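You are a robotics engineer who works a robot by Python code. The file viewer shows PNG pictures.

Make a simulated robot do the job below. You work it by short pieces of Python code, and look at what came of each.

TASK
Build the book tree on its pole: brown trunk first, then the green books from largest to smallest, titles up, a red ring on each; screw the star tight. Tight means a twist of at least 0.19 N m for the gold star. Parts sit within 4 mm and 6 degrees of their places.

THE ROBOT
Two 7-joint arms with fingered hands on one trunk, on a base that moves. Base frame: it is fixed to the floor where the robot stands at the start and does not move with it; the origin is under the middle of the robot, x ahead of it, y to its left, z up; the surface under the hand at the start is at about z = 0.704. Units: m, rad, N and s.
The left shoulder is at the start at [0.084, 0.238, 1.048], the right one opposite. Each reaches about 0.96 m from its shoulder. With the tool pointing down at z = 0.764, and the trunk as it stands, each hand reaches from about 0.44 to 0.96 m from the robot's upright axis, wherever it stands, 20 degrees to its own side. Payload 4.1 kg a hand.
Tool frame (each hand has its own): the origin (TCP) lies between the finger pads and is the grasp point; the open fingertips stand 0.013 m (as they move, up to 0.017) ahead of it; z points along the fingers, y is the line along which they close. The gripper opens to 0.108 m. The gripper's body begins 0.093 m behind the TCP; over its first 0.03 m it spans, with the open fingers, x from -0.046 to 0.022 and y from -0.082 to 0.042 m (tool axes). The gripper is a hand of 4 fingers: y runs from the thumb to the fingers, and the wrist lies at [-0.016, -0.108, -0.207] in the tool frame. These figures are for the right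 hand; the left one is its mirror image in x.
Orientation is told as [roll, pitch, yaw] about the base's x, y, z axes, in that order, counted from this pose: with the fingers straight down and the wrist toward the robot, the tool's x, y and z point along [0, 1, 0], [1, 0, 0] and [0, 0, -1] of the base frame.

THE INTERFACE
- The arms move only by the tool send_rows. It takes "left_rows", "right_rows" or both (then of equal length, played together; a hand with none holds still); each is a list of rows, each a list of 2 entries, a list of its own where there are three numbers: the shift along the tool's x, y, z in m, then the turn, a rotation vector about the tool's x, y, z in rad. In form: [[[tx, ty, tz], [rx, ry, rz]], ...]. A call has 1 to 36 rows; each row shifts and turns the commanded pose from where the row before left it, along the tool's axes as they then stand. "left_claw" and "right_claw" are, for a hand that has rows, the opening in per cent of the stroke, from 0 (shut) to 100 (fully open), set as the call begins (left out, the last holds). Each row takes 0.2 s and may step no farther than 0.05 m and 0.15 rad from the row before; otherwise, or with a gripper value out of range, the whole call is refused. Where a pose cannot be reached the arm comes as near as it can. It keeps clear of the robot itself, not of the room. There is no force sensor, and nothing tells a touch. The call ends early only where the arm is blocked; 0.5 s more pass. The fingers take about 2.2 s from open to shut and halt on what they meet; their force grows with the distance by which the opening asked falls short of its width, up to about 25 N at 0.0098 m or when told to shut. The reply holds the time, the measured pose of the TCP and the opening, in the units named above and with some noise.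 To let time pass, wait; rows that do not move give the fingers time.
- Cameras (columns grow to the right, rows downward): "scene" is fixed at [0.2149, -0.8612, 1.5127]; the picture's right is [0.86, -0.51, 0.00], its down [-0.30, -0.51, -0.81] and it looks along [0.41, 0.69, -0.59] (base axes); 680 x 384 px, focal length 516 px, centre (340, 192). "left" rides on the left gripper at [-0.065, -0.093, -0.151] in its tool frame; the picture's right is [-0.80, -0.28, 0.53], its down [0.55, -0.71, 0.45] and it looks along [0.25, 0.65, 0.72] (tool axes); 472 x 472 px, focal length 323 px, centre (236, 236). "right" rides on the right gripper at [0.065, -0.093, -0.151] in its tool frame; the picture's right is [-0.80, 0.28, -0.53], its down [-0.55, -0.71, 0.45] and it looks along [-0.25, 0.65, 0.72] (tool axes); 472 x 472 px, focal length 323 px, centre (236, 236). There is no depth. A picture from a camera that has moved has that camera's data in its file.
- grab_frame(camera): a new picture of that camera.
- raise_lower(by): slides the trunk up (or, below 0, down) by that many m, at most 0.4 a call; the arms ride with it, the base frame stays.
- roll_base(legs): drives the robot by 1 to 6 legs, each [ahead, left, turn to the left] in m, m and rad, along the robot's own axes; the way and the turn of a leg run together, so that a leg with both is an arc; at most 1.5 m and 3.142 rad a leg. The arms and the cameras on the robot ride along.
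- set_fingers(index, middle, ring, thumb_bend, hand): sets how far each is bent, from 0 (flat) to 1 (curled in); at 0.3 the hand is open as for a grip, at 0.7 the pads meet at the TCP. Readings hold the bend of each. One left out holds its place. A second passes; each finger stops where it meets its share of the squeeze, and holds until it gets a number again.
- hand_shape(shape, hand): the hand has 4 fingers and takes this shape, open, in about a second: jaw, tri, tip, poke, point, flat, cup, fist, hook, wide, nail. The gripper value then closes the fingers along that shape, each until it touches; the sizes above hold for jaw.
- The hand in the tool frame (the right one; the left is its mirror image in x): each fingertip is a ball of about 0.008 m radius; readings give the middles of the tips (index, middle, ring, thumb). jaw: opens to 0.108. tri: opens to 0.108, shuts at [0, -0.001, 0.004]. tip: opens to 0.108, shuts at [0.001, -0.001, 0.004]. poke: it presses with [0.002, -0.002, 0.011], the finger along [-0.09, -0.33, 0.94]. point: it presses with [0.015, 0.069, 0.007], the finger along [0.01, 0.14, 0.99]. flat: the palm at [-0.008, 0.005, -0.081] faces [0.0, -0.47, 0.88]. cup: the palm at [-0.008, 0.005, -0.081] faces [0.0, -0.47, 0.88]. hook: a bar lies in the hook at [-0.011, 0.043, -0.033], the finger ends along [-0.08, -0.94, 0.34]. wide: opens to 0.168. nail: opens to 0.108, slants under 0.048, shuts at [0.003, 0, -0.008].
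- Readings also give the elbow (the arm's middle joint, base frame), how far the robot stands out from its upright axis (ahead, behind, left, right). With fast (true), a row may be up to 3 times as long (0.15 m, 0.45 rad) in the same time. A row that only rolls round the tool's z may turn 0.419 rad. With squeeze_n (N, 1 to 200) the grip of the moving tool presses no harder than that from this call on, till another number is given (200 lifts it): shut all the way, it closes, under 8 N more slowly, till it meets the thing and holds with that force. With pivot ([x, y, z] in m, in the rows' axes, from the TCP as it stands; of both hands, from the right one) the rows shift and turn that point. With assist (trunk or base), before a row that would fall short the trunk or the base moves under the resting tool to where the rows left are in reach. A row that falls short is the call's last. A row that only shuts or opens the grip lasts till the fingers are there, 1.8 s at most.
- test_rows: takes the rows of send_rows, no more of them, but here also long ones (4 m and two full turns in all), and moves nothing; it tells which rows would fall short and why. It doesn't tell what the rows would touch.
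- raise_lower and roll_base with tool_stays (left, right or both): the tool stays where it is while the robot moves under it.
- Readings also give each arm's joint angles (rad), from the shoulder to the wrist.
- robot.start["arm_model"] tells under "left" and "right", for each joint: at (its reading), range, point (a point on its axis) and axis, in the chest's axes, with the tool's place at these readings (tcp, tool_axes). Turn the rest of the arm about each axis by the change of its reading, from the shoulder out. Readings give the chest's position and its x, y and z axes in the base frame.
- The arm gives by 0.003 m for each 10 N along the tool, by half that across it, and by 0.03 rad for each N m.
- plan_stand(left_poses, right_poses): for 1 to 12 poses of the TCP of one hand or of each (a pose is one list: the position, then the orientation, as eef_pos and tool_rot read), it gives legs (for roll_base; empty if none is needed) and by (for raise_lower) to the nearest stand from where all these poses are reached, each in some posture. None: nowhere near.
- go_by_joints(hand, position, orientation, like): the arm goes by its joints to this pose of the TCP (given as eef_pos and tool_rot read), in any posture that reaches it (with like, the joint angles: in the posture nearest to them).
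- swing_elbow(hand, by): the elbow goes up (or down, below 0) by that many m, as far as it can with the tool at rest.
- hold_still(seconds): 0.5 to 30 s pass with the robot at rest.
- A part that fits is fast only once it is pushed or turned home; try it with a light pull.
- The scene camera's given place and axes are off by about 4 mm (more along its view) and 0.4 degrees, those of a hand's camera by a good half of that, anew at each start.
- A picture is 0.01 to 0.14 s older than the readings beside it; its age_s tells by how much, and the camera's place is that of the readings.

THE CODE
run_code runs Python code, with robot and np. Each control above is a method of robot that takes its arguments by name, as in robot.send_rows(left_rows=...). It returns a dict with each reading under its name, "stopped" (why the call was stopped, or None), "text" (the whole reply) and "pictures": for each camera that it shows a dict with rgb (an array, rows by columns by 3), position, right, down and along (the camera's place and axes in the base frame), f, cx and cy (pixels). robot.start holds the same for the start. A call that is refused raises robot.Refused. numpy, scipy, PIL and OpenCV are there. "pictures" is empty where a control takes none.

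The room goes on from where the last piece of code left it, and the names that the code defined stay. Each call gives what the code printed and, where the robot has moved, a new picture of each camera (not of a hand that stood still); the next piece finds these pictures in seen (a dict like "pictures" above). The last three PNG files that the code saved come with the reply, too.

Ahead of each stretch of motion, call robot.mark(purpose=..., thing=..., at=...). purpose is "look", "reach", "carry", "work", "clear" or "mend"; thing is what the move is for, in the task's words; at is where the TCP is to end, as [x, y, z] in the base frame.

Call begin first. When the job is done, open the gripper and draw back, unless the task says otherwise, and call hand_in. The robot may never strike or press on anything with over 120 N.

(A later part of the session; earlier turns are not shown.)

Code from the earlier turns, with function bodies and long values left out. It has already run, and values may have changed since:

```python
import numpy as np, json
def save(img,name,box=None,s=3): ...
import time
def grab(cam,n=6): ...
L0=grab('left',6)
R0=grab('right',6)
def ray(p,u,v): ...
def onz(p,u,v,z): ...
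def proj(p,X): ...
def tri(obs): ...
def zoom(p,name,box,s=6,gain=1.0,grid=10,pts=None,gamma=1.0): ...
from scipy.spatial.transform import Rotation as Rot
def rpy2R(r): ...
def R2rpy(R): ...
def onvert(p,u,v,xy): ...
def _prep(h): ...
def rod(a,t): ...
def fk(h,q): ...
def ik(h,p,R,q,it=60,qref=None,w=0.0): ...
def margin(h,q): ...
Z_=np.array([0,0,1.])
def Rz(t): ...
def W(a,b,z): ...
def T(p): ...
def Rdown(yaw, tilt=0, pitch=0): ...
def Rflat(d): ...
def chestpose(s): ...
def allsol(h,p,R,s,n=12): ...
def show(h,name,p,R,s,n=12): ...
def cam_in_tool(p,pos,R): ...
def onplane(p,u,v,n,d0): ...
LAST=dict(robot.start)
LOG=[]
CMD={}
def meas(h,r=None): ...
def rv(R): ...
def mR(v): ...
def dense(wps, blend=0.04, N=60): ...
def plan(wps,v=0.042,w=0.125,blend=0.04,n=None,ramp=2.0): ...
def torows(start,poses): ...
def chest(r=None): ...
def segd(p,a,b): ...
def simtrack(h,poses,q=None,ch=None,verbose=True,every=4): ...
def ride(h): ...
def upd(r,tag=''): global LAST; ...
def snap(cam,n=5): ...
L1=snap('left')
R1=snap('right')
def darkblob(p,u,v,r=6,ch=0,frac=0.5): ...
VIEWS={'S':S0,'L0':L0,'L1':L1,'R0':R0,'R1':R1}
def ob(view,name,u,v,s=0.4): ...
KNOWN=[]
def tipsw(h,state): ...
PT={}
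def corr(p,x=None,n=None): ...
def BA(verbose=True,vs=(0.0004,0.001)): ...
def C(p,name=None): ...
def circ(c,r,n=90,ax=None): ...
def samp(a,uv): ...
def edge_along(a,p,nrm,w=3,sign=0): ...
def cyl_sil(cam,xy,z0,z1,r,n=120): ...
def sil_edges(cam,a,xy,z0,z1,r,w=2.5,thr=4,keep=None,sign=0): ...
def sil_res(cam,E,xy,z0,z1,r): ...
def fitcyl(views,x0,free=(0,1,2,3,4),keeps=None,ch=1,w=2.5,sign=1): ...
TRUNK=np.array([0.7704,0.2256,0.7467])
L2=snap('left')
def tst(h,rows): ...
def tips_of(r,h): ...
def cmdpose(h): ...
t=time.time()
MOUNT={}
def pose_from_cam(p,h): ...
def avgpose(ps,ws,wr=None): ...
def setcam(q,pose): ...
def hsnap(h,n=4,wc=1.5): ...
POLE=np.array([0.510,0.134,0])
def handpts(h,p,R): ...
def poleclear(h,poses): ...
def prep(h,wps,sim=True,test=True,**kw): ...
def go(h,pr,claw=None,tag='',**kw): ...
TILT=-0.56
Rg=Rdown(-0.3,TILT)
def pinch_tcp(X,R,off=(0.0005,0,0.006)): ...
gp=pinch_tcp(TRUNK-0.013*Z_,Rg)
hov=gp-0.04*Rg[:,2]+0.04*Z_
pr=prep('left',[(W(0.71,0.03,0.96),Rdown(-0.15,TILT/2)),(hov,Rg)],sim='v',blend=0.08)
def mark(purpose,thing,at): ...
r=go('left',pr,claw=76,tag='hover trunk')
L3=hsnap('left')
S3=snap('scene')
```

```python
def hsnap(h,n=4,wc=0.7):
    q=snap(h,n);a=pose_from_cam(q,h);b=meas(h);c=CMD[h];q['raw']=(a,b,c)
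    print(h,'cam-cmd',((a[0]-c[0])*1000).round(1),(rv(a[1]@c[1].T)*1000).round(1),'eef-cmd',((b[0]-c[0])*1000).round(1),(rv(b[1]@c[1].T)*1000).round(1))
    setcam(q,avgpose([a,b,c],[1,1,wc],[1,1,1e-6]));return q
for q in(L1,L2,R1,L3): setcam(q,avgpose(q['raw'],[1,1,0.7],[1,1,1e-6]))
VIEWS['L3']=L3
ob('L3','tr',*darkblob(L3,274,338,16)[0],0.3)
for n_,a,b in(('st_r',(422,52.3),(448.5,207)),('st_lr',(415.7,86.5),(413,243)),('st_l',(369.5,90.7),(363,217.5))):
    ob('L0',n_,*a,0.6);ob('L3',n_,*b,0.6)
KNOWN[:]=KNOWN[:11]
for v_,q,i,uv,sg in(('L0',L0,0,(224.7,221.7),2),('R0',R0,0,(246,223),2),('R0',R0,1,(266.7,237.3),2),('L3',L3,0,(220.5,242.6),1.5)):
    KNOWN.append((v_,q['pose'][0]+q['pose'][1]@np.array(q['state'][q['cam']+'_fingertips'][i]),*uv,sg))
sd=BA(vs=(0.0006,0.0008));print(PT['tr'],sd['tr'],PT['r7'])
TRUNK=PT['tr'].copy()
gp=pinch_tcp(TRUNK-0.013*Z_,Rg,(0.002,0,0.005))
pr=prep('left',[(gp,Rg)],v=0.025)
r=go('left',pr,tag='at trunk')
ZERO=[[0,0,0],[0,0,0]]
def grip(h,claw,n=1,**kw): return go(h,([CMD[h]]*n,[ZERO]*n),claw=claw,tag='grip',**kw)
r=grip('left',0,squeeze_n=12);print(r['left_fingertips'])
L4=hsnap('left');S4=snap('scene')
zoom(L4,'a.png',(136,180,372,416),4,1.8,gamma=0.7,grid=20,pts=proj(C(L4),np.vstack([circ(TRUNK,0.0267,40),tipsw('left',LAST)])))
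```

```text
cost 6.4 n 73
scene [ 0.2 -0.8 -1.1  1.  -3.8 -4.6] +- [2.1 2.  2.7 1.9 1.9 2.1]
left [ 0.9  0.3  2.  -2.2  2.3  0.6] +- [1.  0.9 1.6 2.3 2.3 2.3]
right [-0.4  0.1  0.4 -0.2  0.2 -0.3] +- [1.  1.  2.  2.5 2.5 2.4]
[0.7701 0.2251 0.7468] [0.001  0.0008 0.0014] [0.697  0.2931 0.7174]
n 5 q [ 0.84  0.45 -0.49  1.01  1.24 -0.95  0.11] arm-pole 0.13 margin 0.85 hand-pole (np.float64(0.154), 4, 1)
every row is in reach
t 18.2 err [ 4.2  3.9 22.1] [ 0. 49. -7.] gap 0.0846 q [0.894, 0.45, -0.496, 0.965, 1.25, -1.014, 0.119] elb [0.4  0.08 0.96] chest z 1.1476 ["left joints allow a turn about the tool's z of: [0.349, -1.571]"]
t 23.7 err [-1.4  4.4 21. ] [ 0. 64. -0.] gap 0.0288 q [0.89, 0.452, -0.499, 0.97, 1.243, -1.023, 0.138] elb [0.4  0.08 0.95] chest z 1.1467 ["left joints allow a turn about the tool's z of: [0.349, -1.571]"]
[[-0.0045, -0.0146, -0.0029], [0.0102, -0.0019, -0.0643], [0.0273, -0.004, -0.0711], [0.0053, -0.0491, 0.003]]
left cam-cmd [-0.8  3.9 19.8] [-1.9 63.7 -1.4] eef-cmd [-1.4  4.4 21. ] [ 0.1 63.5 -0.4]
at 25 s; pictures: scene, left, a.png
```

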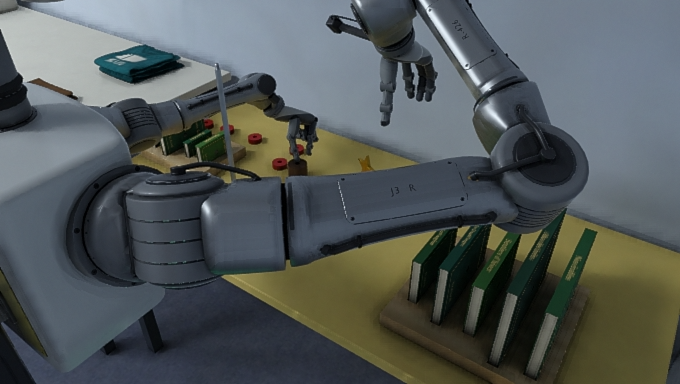

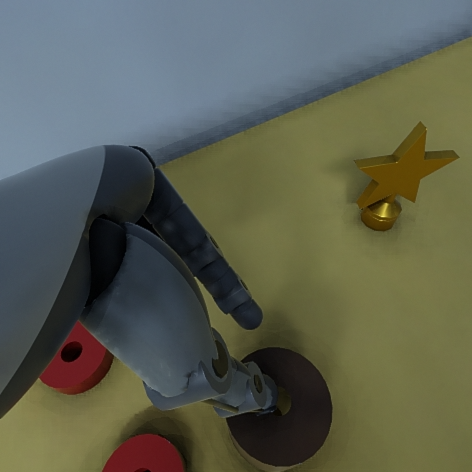

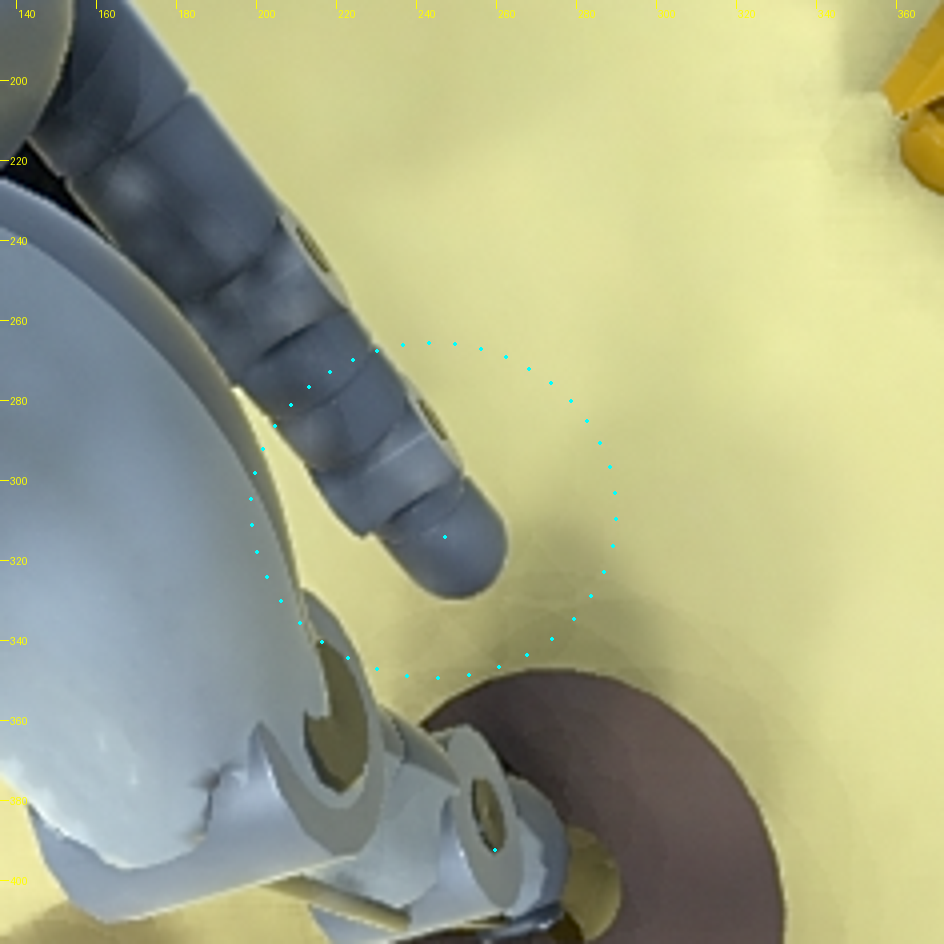

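```python
print(LOG[-2][1]['text']);print(LOG[-1][1]['left_bend'])
print(tipsw('left',LOG[-2][1]),tipsw('left',LAST))
zoom(S4,'a.png',(90,50,350,190),5.5,1.6,gamma=0.7)
zoom(S4,'b.png',(250,90,340,185),12,1.8,gamma=0.7)
zoom(L4,'c.png',(20,250,372,472),4,2.0,gamma=0.65,grid=20)
```

```text
time_s: 18.2
left_eef_pos: [0.7742, 0.23, 0.7612]
left_tool_rot: [-0.554, 0.049, 0.117]
left_finger_gap: 0.0846
left_shape: tip
left_bend: [0.39, 0.93, 0.95, 0.38]
left_fingertips: [[0.0004, 0.0486, 0.0041], [0.0103, -0.0041, -0.0508], [0.0277, -0.0076, -0.0588], [0.0059, -0.0536, 0.0016]]
left_joint angles: [0.894, 0.45, -0.496, 0.965, 1.25, -1.014, 0.119]
left_elbow: [0.3349, 0.2346, 0.9572]
right_eef_pos: [0.7411, -0.1824, 1.0837]
right_tool_rot: [0.003, 0.001, 0.425]
right_finger_gap: 0.1077
right_shape: jaw
right_bend: [0.3, 0.3, 0.3, 0.3]
right_fingertips: [[0.0092, 0.0612, 0.0039], [-0.0104, 0.0614, 0.0043], [-0.0287, 0.0624, -0.0006], [-0.0072, -0.0609, 0.0012]]
right_joint angles: [1.25, 1.107, -0.668, 1.88, -1.969, 1.646, -2.229]
right_elbow: [0.6493, -0.5499, 1.174]
left joints allow a turn about the tool's z of: [0.349, -1.571]
trunk travel left (down, up): [-0.65, 0.29]
robot x, y, heading: [0.1095, -0.2408, 0.426]
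stands out: [0.867, 0.289, 0.422, 0.588]
chest position: [0.1075, -0.2426, 1.1476]
chest axes: [[0.9112, 0.4119, -0.0002], [-0.4119, 0.9112, 0.0016], [0.0008, -0.0014, 1.0]]
[0.75, 1.0, 1.0, 0.46]
[[0.8224 0.2338 0.7551]
 [0.7678 0.265  0.7991]
 [0.762  0.2834 0.797 ]
 [0.7203 0.2279 0.7594]] [[0.7547 0.2264 0.7658]
 [0.7646 0.2727 0.8095]
 [0.76   0.2904 0.8065]
 [0.7193 0.2273 0.7579]]
at 25 s; pictures: a.png, b.png, c.png
```

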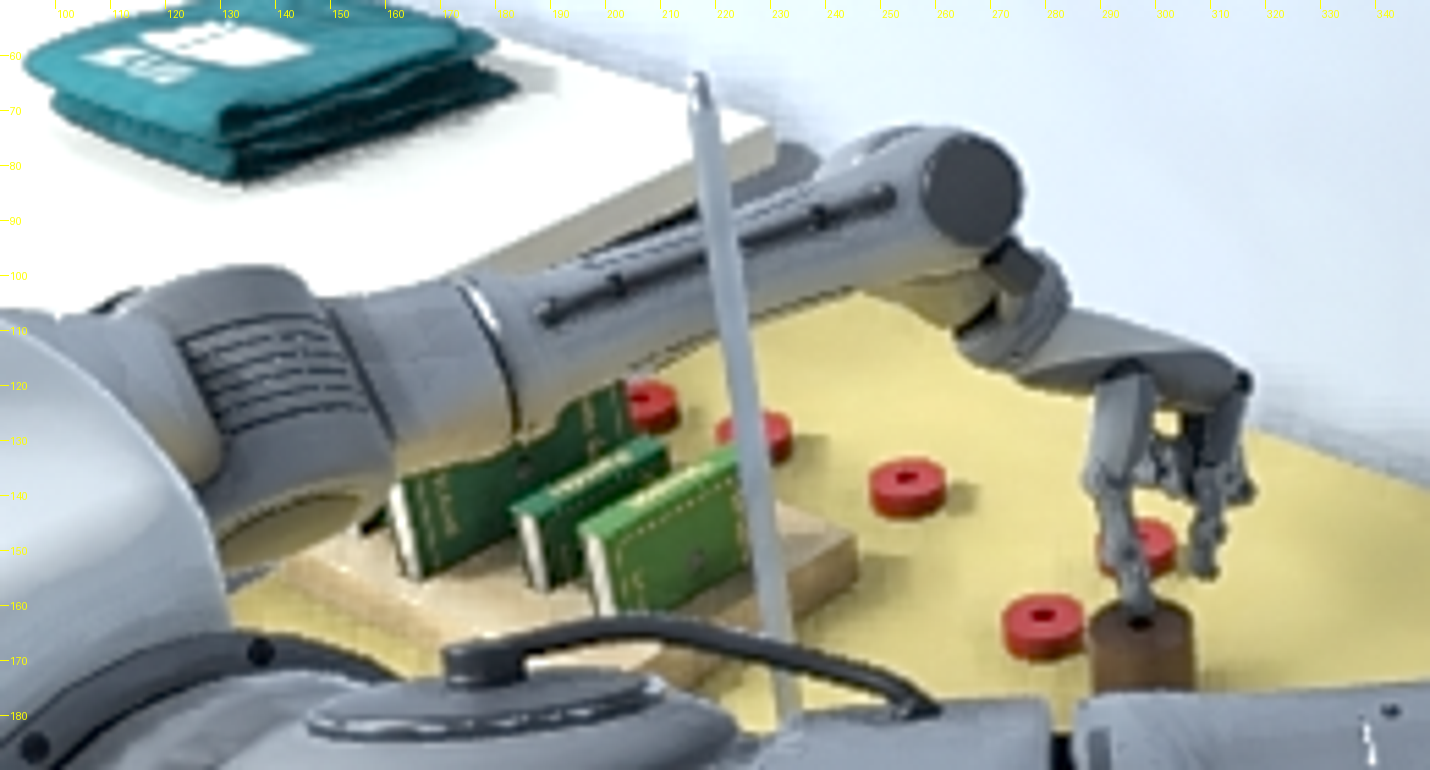

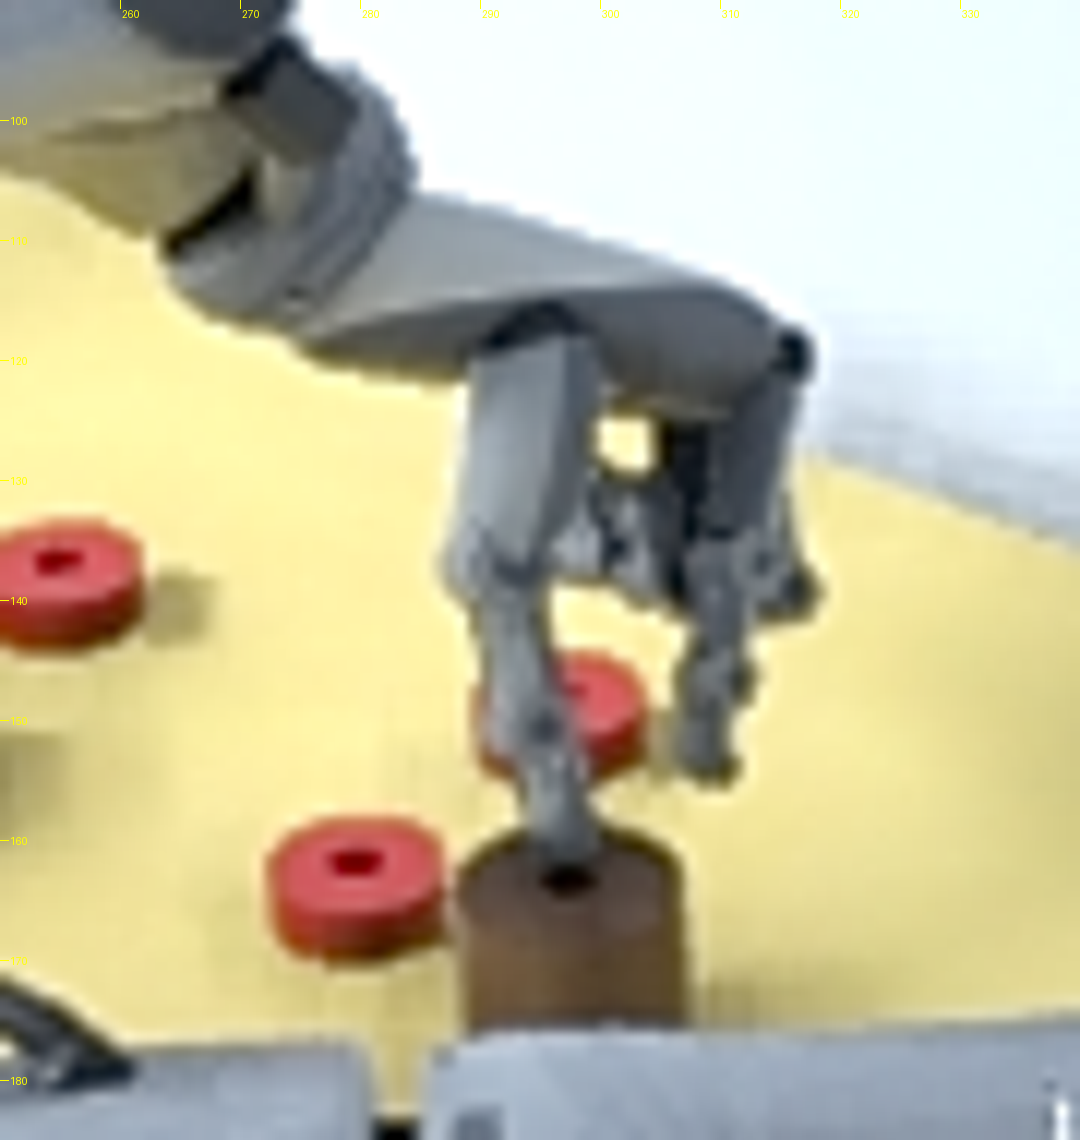

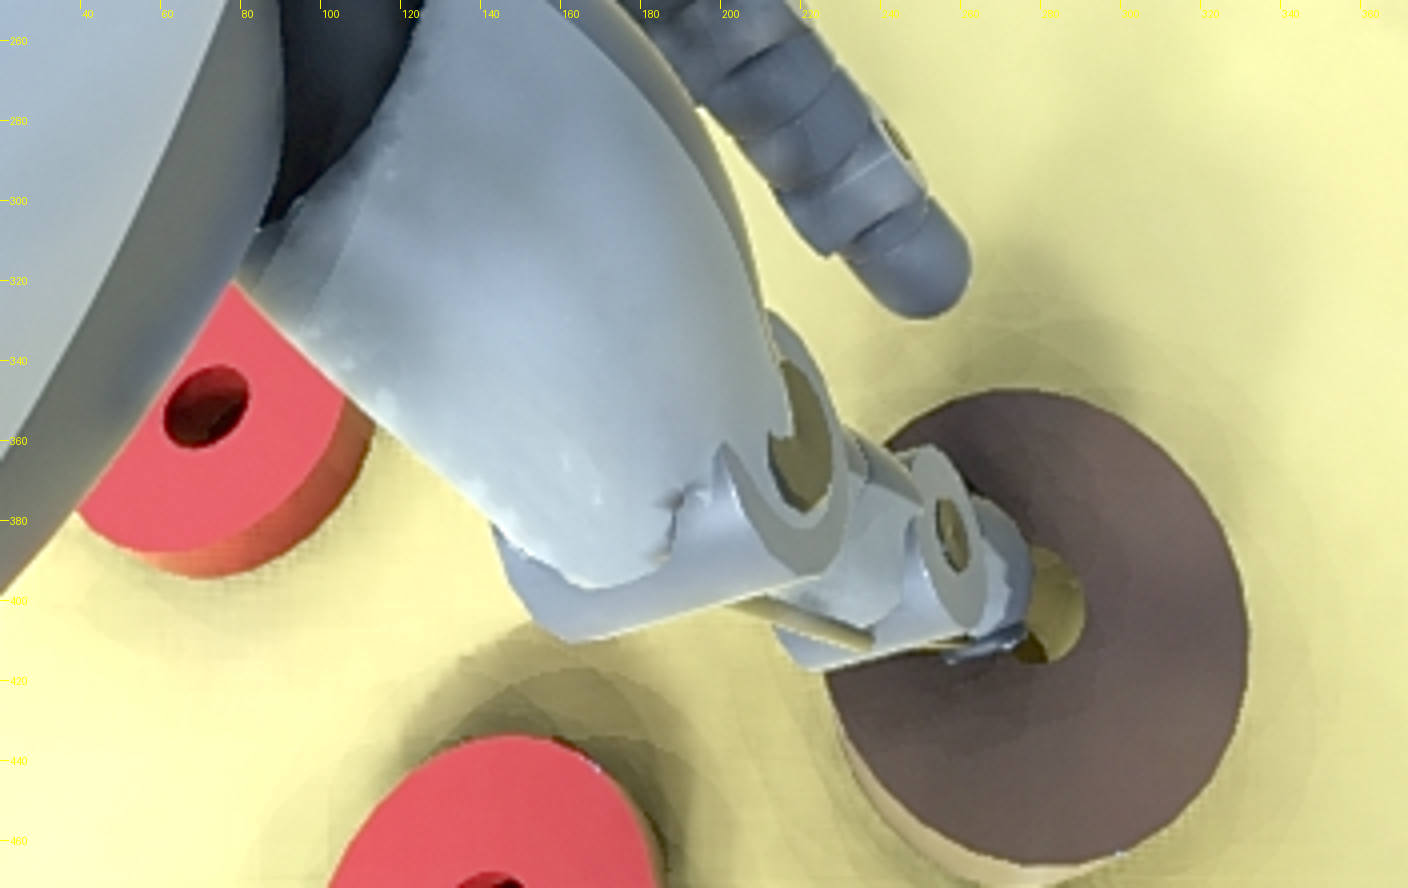

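```python
print(np.array(pr[1]).reshape(-1,6));print(np.array([p for p,R in pr[0]]))
for tag,s_ in LOG[-4:]:
    print(tag,s_['time_s'],s_['left_eef_pos'],s_['left_bend'],s_['left_fingertips'][3],s_['chest position'],s_['chest axes'][2],s_['right_eef_pos'],s_['stopped'])
print(LOG[-1][1]['text'])
print(tri([(C(S4),*darkblob(S4,297,163.2,4)[0]),(C(L4),279,401.5)]))
print(onz(C(L4),*darkblob(L4,71.5,351.5,18)[0],0.7174),PT['r8'])
print(cmdpose('left')[0],CMD['left'][0])
zoom(S3,'a.png',(250,70,340,185),10,1.8,gamma=0.7)
```

```text
[[ 0.002  -0.      0.0077 -0.      0.      0.    ]
 [ 0.0048 -0.0001  0.0188 -0.      0.     -0.    ]
 [ 0.0057 -0.0001  0.0221  0.      0.     -0.    ]
 [ 0.0048 -0.0001  0.0188  0.      0.      0.    ]
 [ 0.002  -0.      0.0077  0.     -0.     -0.    ]]
[[0.7677 0.247  0.8053]
 [0.7683 0.2412 0.7869]
 [0.7691 0.2343 0.7651]
 [0.7697 0.2285 0.7467]
 [0.77   0.2261 0.7391]]
shape 5.0 [0.4764, 0.2997, 1.0597] [0.31, 0.92, 0.92, 0.31] [0.0064, -0.0613, 0.0012] [0.1106, -0.2382, 1.1472] [0.0033, 0.002, 1.0] [0.7429, -0.1788, 1.084] None
hover trunk 16.7 [0.7671, 0.2507, 0.8123] [0.39, 0.93, 0.95, 0.41] [0.0059, -0.0488, 0.0026] [0.1136, -0.2381, 1.1473] [0.0045, 0.0017, 1.0] [0.7427, -0.1789, 1.0837] None
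at trunk 18.2 [0.7742, 0.23, 0.7612] [0.39, 0.93, 0.95, 0.38] [0.0059, -0.0536, 0.0016] [0.1075, -0.2426, 1.1476] [0.0008, -0.0014, 1.0] [0.7411, -0.1824, 1.0837] None
grip 23.7 [0.7686, 0.2305, 0.7601] [0.75, 1.0, 1.0, 0.46] [0.0053, -0.0491, 0.003] [0.1064, -0.2413, 1.1467] [-0.0012, -0.0016, 1.0] [0.7406, -0.1806, 1.0868] None
time_s: 23.7
left_eef_pos: [0.7686, 0.2305, 0.7601]
left_tool_rot: [-0.552, 0.063, 0.124]
left_finger_gap: 0.0288
left_shape: tip
left_bend: [0.75, 1.0, 1.0, 0.46]
left_fingertips: [[-0.0045, -0.0146, -0.0029], [0.0102, -0.0019, -0.0643], [0.0273, -0.004, -0.0711], [0.0053, -0.0491, 0.003]]
left_joint angles: [0.89, 0.452, -0.499, 0.97, 1.243, -1.023, 0.138]
left_elbow: [0.3313, 0.2368, 0.9545]
right_eef_pos: [0.7406, -0.1806, 1.0868]
right_tool_rot: [0.002, 0.001, 0.425]
right_finger_gap: 0.1077
right_shape: jaw
right_bend: [0.3, 0.3, 0.3, 0.3]
right_fingertips: [[0.0092, 0.0612, 0.0039], [-0.0104, 0.0614, 0.0043], [-0.0287, 0.0624, -0.0006], [-0.0072, -0.0609, 0.0012]]
right_joint angles: [1.251, 1.107, -0.668, 1.876, -1.967, 1.646, -2.231]
right_elbow: [0.6476, -0.5492, 1.1731]
left joints allow a turn about the tool's z of: [0.349, -1.571]
trunk travel left (down, up): [-0.65, 0.29]
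robot x, y, heading: [0.1095, -0.2408, 0.426]
stands out: [0.864, 0.289, 0.423, 0.587]
chest position: [0.1064, -0.2413, 1.1467]
chest axes: [[0.9111, 0.4122, 0.0017], [-0.4122, 0.9111, 0.001], [-0.0012, -0.0016, 1.0]]
(array([0.7165, 0.2179, 0.7483]), [array([-0.2,  0.1]), array([ 0.1, -1.6])])
[0.7708 0.3352 0.7174] [0.773  0.3382 0.7174]
[0.7699 0.2262 0.7387] [0.77   0.2261 0.7391]
at 27 s; pictures: scene, a.png
```

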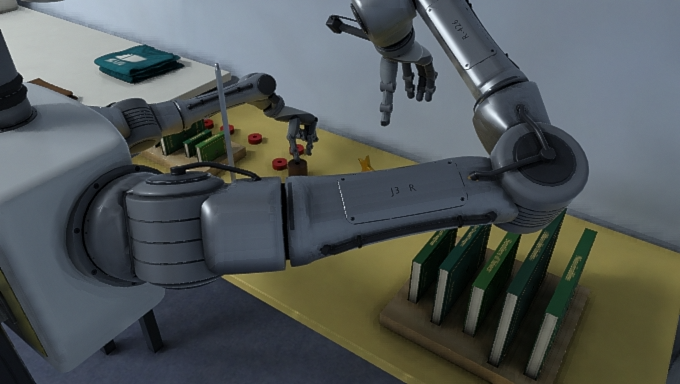

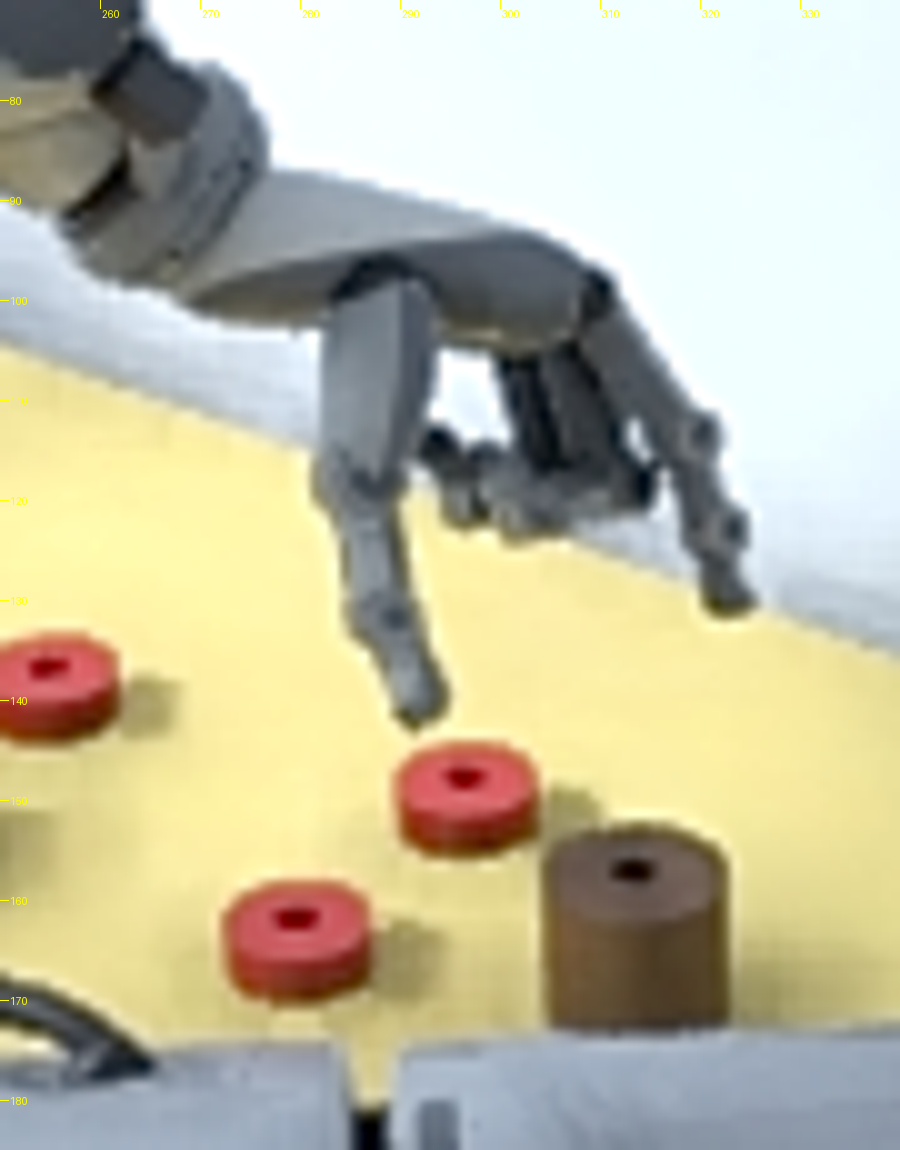

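```python
TRUNK=np.array([0.7165,0.218,0.7468])
gp=pinch_tcp(TRUNK-0.013*Z_,Rg,(0.002,0,0.005))
mark('mend','brown trunk',gp)
pr=prep('left',[(CMD['left'][0]+0.05*Z_,Rg),(gp+0.04*Z_,Rg)],v=0.025,blend=0.016)
r=go('left',pr,claw=80,tag='lift off');print(r['left_fingertips'],r['chest axes'][2])
L5=hsnap('left');S5=snap('scene')
zoom(L5,'a.png',(136,200,400,464),4,1.8,gamma=0.7,grid=20,pts=proj(C(L5),np.vstack([circ(TRUNK,0.0267,40),tipsw('left',LAST)])))
```

```text
n 6 q [ 0.71  0.56 -0.47  1.36  1.17 -1.03  0.31] arm-pole 0.12 margin 0.84 hand-pole (np.float64(0.113), 5, 0)
every row is in reach
t 28.8 err [0.4 0.5 0.2] [2. 0. 2.] gap 0.0868 q [0.682, 0.567, -0.454, 1.407, 1.15, -1.04, 0.323] elb [0.34 0.14 0.91] chest z 1.1471 ["left joints allow a turn about the tool's z of: [0.873, -2.094]"]
[[0.0003, 0.0512, 0.0035], [0.0098, -0.0041, -0.051], [0.0272, -0.0086, -0.06], [0.0065, -0.0509, 0.0023]] [0.0042, 0.0017, 1.0]
left cam-cmd [ 0.5  2.3 -0.9] [0.7 0.9 1.8] eef-cmd [0.4 0.5 0.2] [2.  0.2 1.9]
at 29 s; pictures: scene, left, a.png
```

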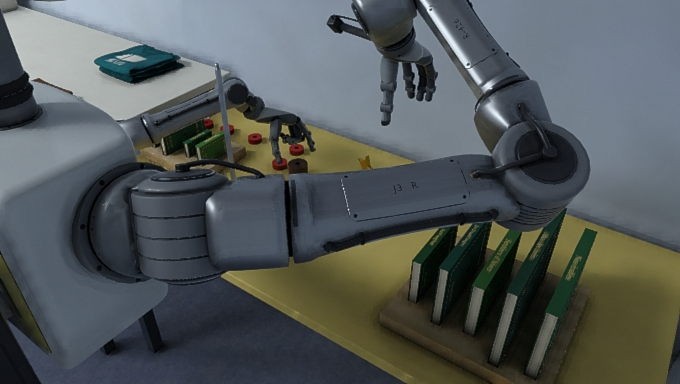

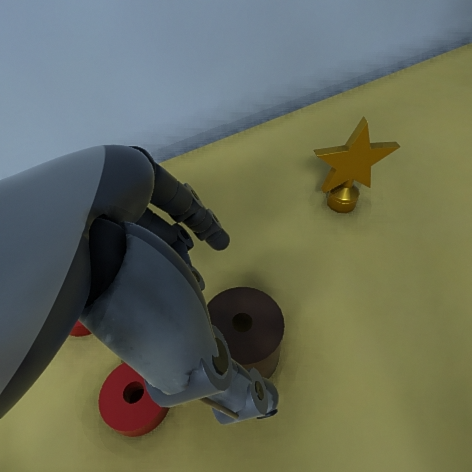

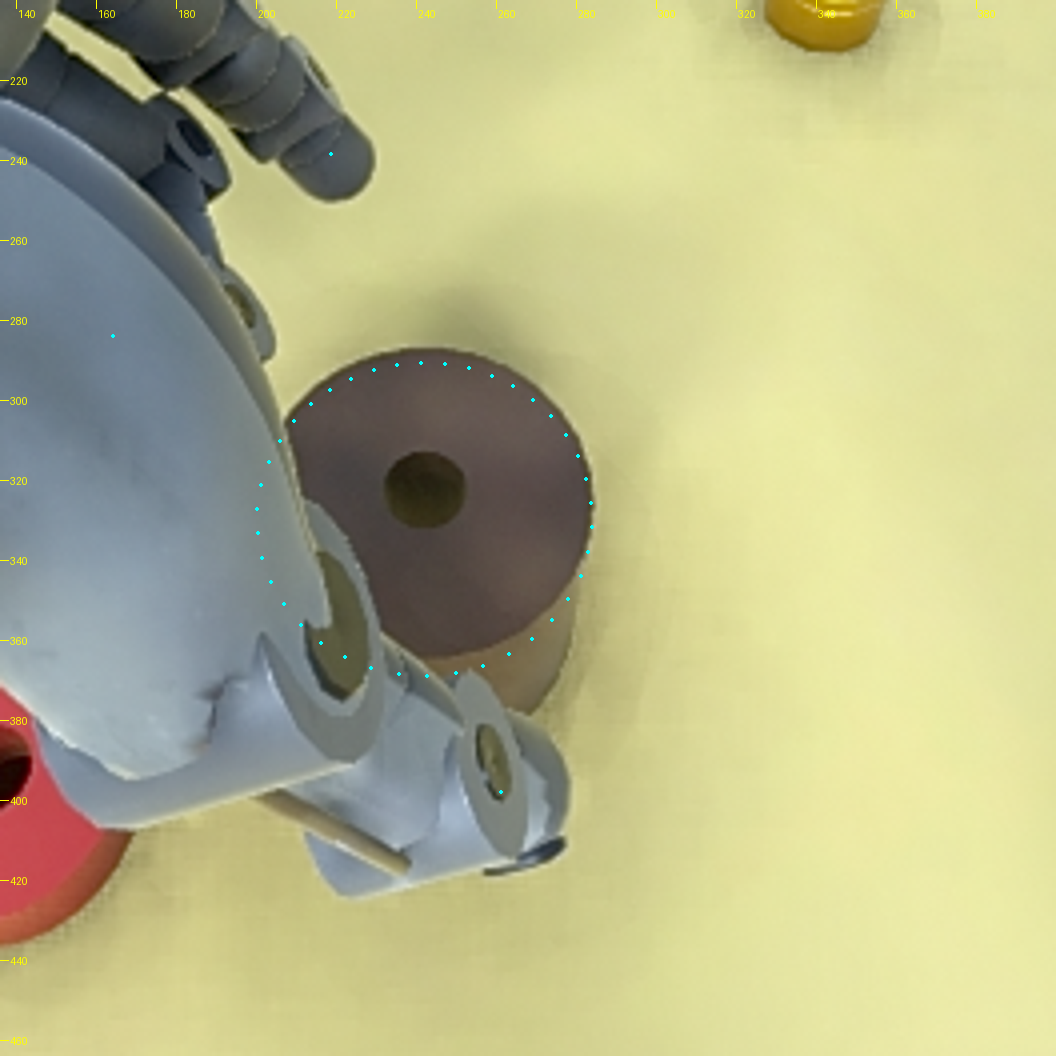

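```python
TRUNK=onz(C(L5),*darkblob(L5,242,322,17)[0],0.7468);print(TRUNK,onz(C(S5),*darkblob(S5,297.5,163,4)[0],0.7468))
gp=pinch_tcp(TRUNK-0.013*Z_,Rg,(0.002,0,0.005))
mark('reach','brown trunk',gp)
r=go('left',prep('left',[(gp,Rg)],v=0.018),tag='at trunk')
def poserr(h): return np.linalg.norm(meas(h)[0]-CMD[h][0])
L6=hsnap('left',2)
zoom(L6,'a.png',(136,180,372,416),4,1.8,gamma=0.7,grid=20,pts=proj(C(L6),np.vstack([circ(TRUNK,0.0267,40),tipsw('left',LAST)])))
```

```text
[0.7191 0.2175 0.7468] [0.7176 0.2181 0.7468]
n 4 q [ 0.68  0.53 -0.48  1.3   1.17 -0.98  0.24] arm-pole 0.13 margin 0.93 hand-pole (np.float64(0.114), 0, 0)
every row is in reach
t 30.0 err [-1.1 -0.  -0.5] [-2.  1. -4.] gap 0.0868 q [0.672, 0.527, -0.469, 1.314, 1.159, -0.983, 0.243] elb [0.34 0.13 0.9 ] chest z 1.1471 ["left joints allow a turn about the tool's z of: [0.698, -1.92]"]
left cam-cmd [-0.7  0.9 -1.5] [-0.9  1.7 -0.3] eef-cmd [-1.1 -0.  -0.5] [-2.1  0.7 -4.1]
at 30 s; pictures: scene, left, a.png
```

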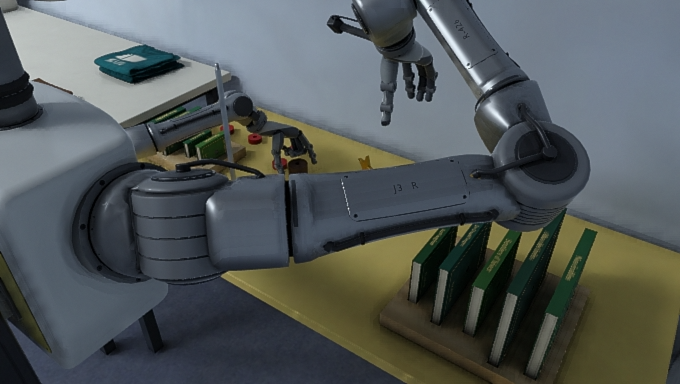

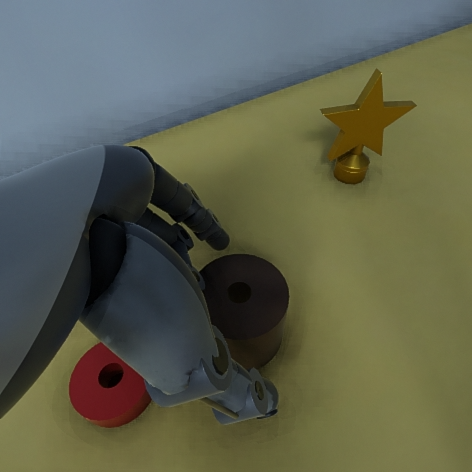

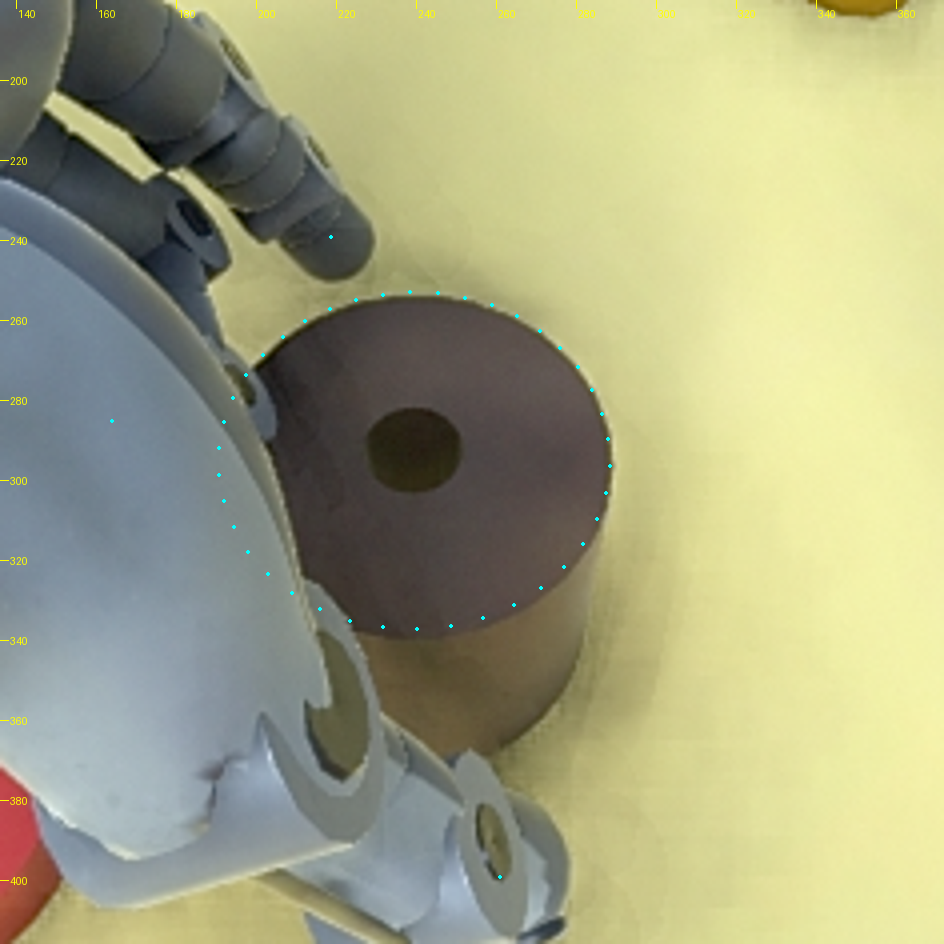

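```python
r=grip('left',0,squeeze_n=12);print(r['left_fingertips'],r['left_bend'])
L7=hsnap('left',3)
zoom(L7,'a.png',(136,180,372,416),4,1.8,gamma=0.7,grid=20,pts=proj(C(L7),np.vstack([circ(TRUNK,0.0267,40),tipsw('left',LAST)])))
```

```text
t 32.5 err [-1.1  0.2 -0.8] [-2.  1. -2.] gap 0.0459 q [0.67, 0.527, -0.469, 1.316, 1.157, -0.983, 0.244] elb [0.34 0.13 0.9 ] chest z 1.1471 ["left joints allow a turn about the tool's z of: [0.698, -1.92]"]
[[-0.0004, 0.0275, 0.0042], [0.0097, -0.0042, -0.0567], [0.0268, -0.008, -0.0651], [0.0034, -0.0318, 0.0028]] [0.54, 0.96, 0.98, 0.53]
left cam-cmd [-0.7  1.  -1.9] [-0.1  2.   0.6] eef-cmd [-1.1  0.2 -0.8] [-2.1  0.7 -2.1]
at 33 s; pictures: scene, left, a.png
```

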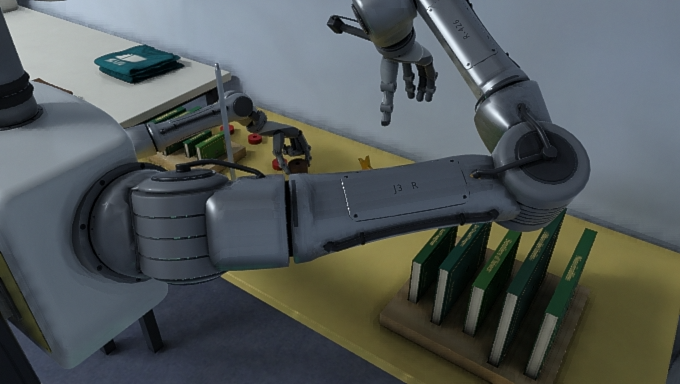

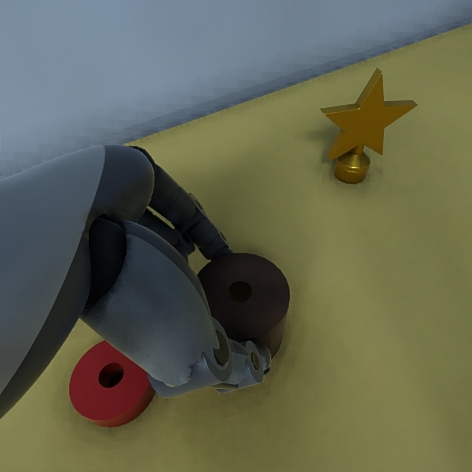

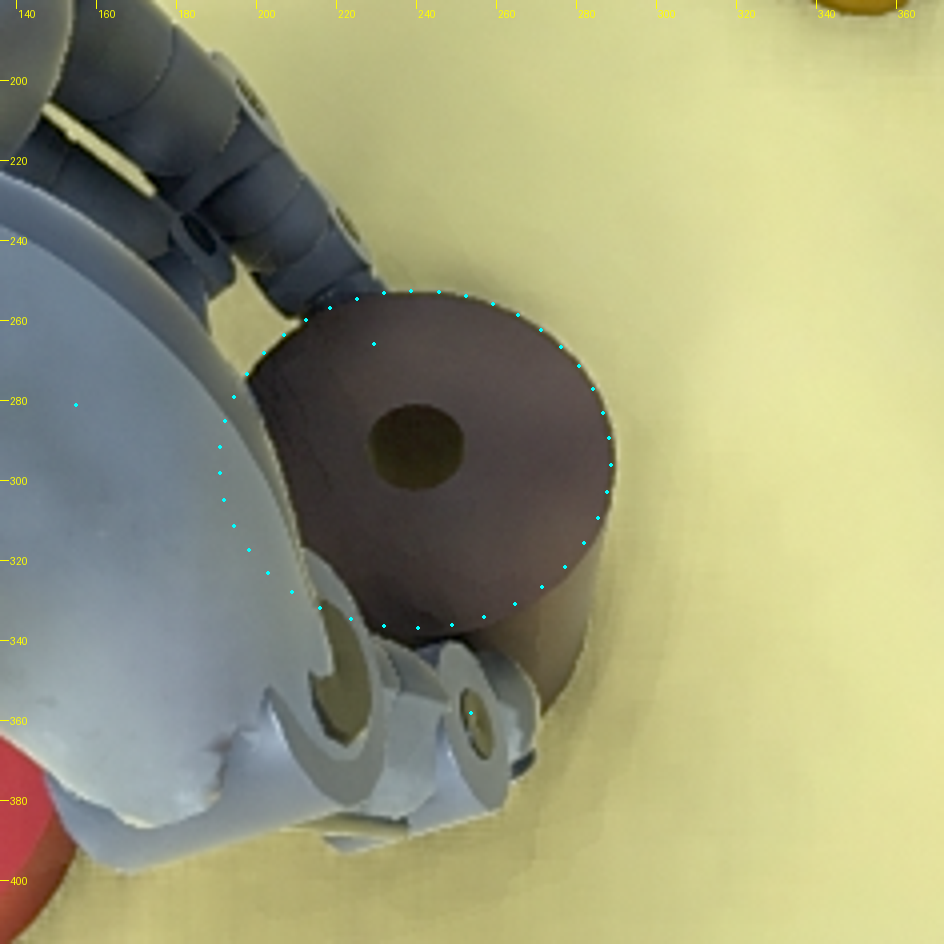

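```python
def intool(q,X): return q['pose'][1].T@(np.array(X)-q['pose'][0])
TR_top=intool(L7,onz(C(L7),*darkblob(L7,240,292,19)[0],0.7468));TR_ax=L7['pose'][1].T@Z_;print(TR_top,TR_ax)
def fakecam(h,pose,base):
    q=dict(base);setcam(q,pose);return corr(q)
YP=-0.65;Rp=Rdown(YP,TILT)
stop=POLE+W(0.05,0.045,1.175)-Rp@TR_top
over=POLE+1.16*Z_-Rp@TR_top
pl=np.array([POLE+z*Z_ for z in np.r_[1.104,1.1,1.09,np.arange(1.08,0.71,-0.02)]])
zoom(L7,'a.png',(100,150,472,472),3,1.8,gamma=0.7,grid=20,pts=np.vstack([proj(fakecam('left',(stop,Rp),L7),pl),proj(fakecam('left',(over,Rp),L7),pl)]))
p0=CMD['left'][0]
pr=prep('left',[(p0+0.12*Z_,Rg),(W(0.70,-0.07,1.12),Rdown(-0.55,TILT)),(stop,Rp)],sim='v',blend=0.06)
```

```text
[-0.0059 -0.0002 -0.0065] [-0.532  -0.0015 -0.8468]
0 tcp [ 0.75 -0.1   0.75] [ 0.69  0.54 -0.47  1.33  1.16 -1.    0.27] e0.000 elb [0.34 0.13 0.91] wr [0.68 0.05 0.92] pole 0.13
4 tcp [ 0.74 -0.09  0.91] [ 0.81  0.67 -0.4   1.55  1.26 -1.24  0.45] e0.000 elb [0.37 0.16 0.97] wr [0.68 0.06 1.08] pole 0.15
8 tcp [ 0.71 -0.07  1.08] [ 1.03  0.8  -0.32  1.57  1.53 -1.47  0.44] e0.000 elb [0.4  0.19 1.06] wr [0.67 0.09 1.24] pole 0.20
12 tcp [ 0.58 -0.04  1.16] [ 1.    1.02 -0.17  1.85  1.84 -1.58  0.57] e0.000 elb [0.35 0.25 1.1 ] wr [0.57 0.12 1.33] pole 0.28
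13 tcp [ 0.57 -0.04  1.17] [ 0.99  1.05 -0.16  1.88  1.87 -1.57  0.58] e0.000 elb [0.34 0.26 1.11] wr [0.56 0.12 1.33] pole 0.29
n 14 q [ 0.99  1.05 -0.16  1.88  1.87 -1.57  0.58] arm-pole 0.13 margin 0.43 hand-pole (np.float64(0.076), 12, 6)
every row is in reach
at 33 s; pictures: scene, a.png
```

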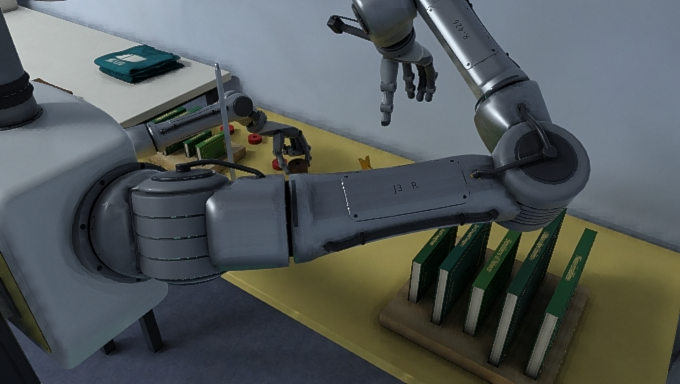

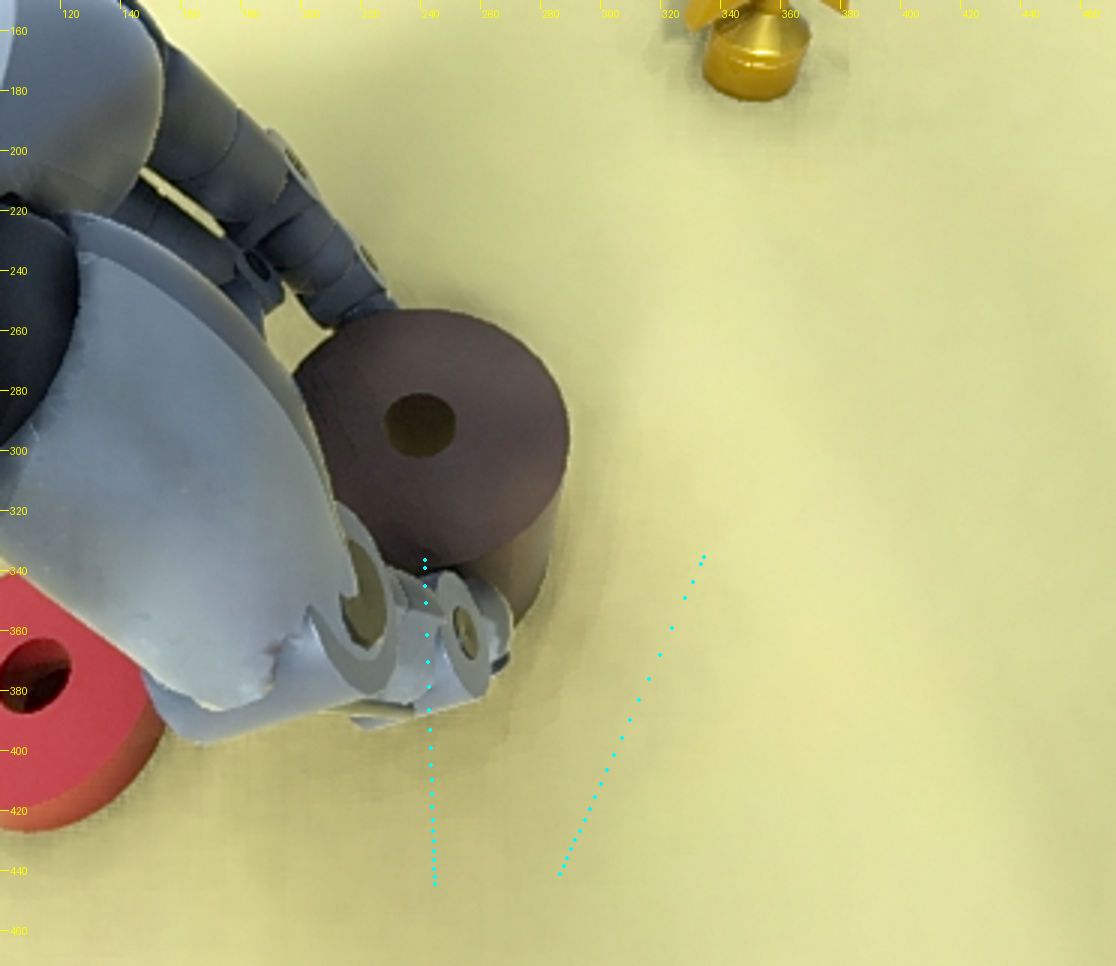

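```python
mark('carry','brown trunk',over)
r=go('left',pr,tag='trunk near pole');print(r['left_fingertips'])
L8=hsnap('left',5);S8=snap('scene')
zoom(L8,'a.png',(180,230,420,472),4.5,1.6,gamma=0.7,grid=20,pts=np.vstack([proj(C(L8),pl),proj(C(L8),circ(L8['pose'][0]+L8['pose'][1]@TR_top,0.0267,30,L8['pose'][1]@TR_ax))]))
zoom(S8,'b.png',(180,0,280,100),9,1.6,gamma=0.7)
```

```text
t 35.8 err [0.1 2.9 0.9] [-2. -1.  3.] gap 0.0459 q [0.963, 0.993, -0.08, 1.902, 1.834, -1.642, 0.602] elb [0.35 0.25 1.09] chest z 1.1467 ["left joints allow a turn about the tool's z of: [1.571, -2.793]"]
[[-0.0004, 0.0275, 0.0042], [0.0098, -0.0017, -0.0637], [0.0272, -0.0038, -0.0707], [0.0034, -0.0318, 0.0028]]
left cam-cmd [ 1.3  2.7 -0. ] [-2.7 -0.6  3.5] eef-cmd [0.1 2.9 0.9] [-2.2 -0.5  2.9]
at 36 s; pictures: scene, left, a.png, b.png
```

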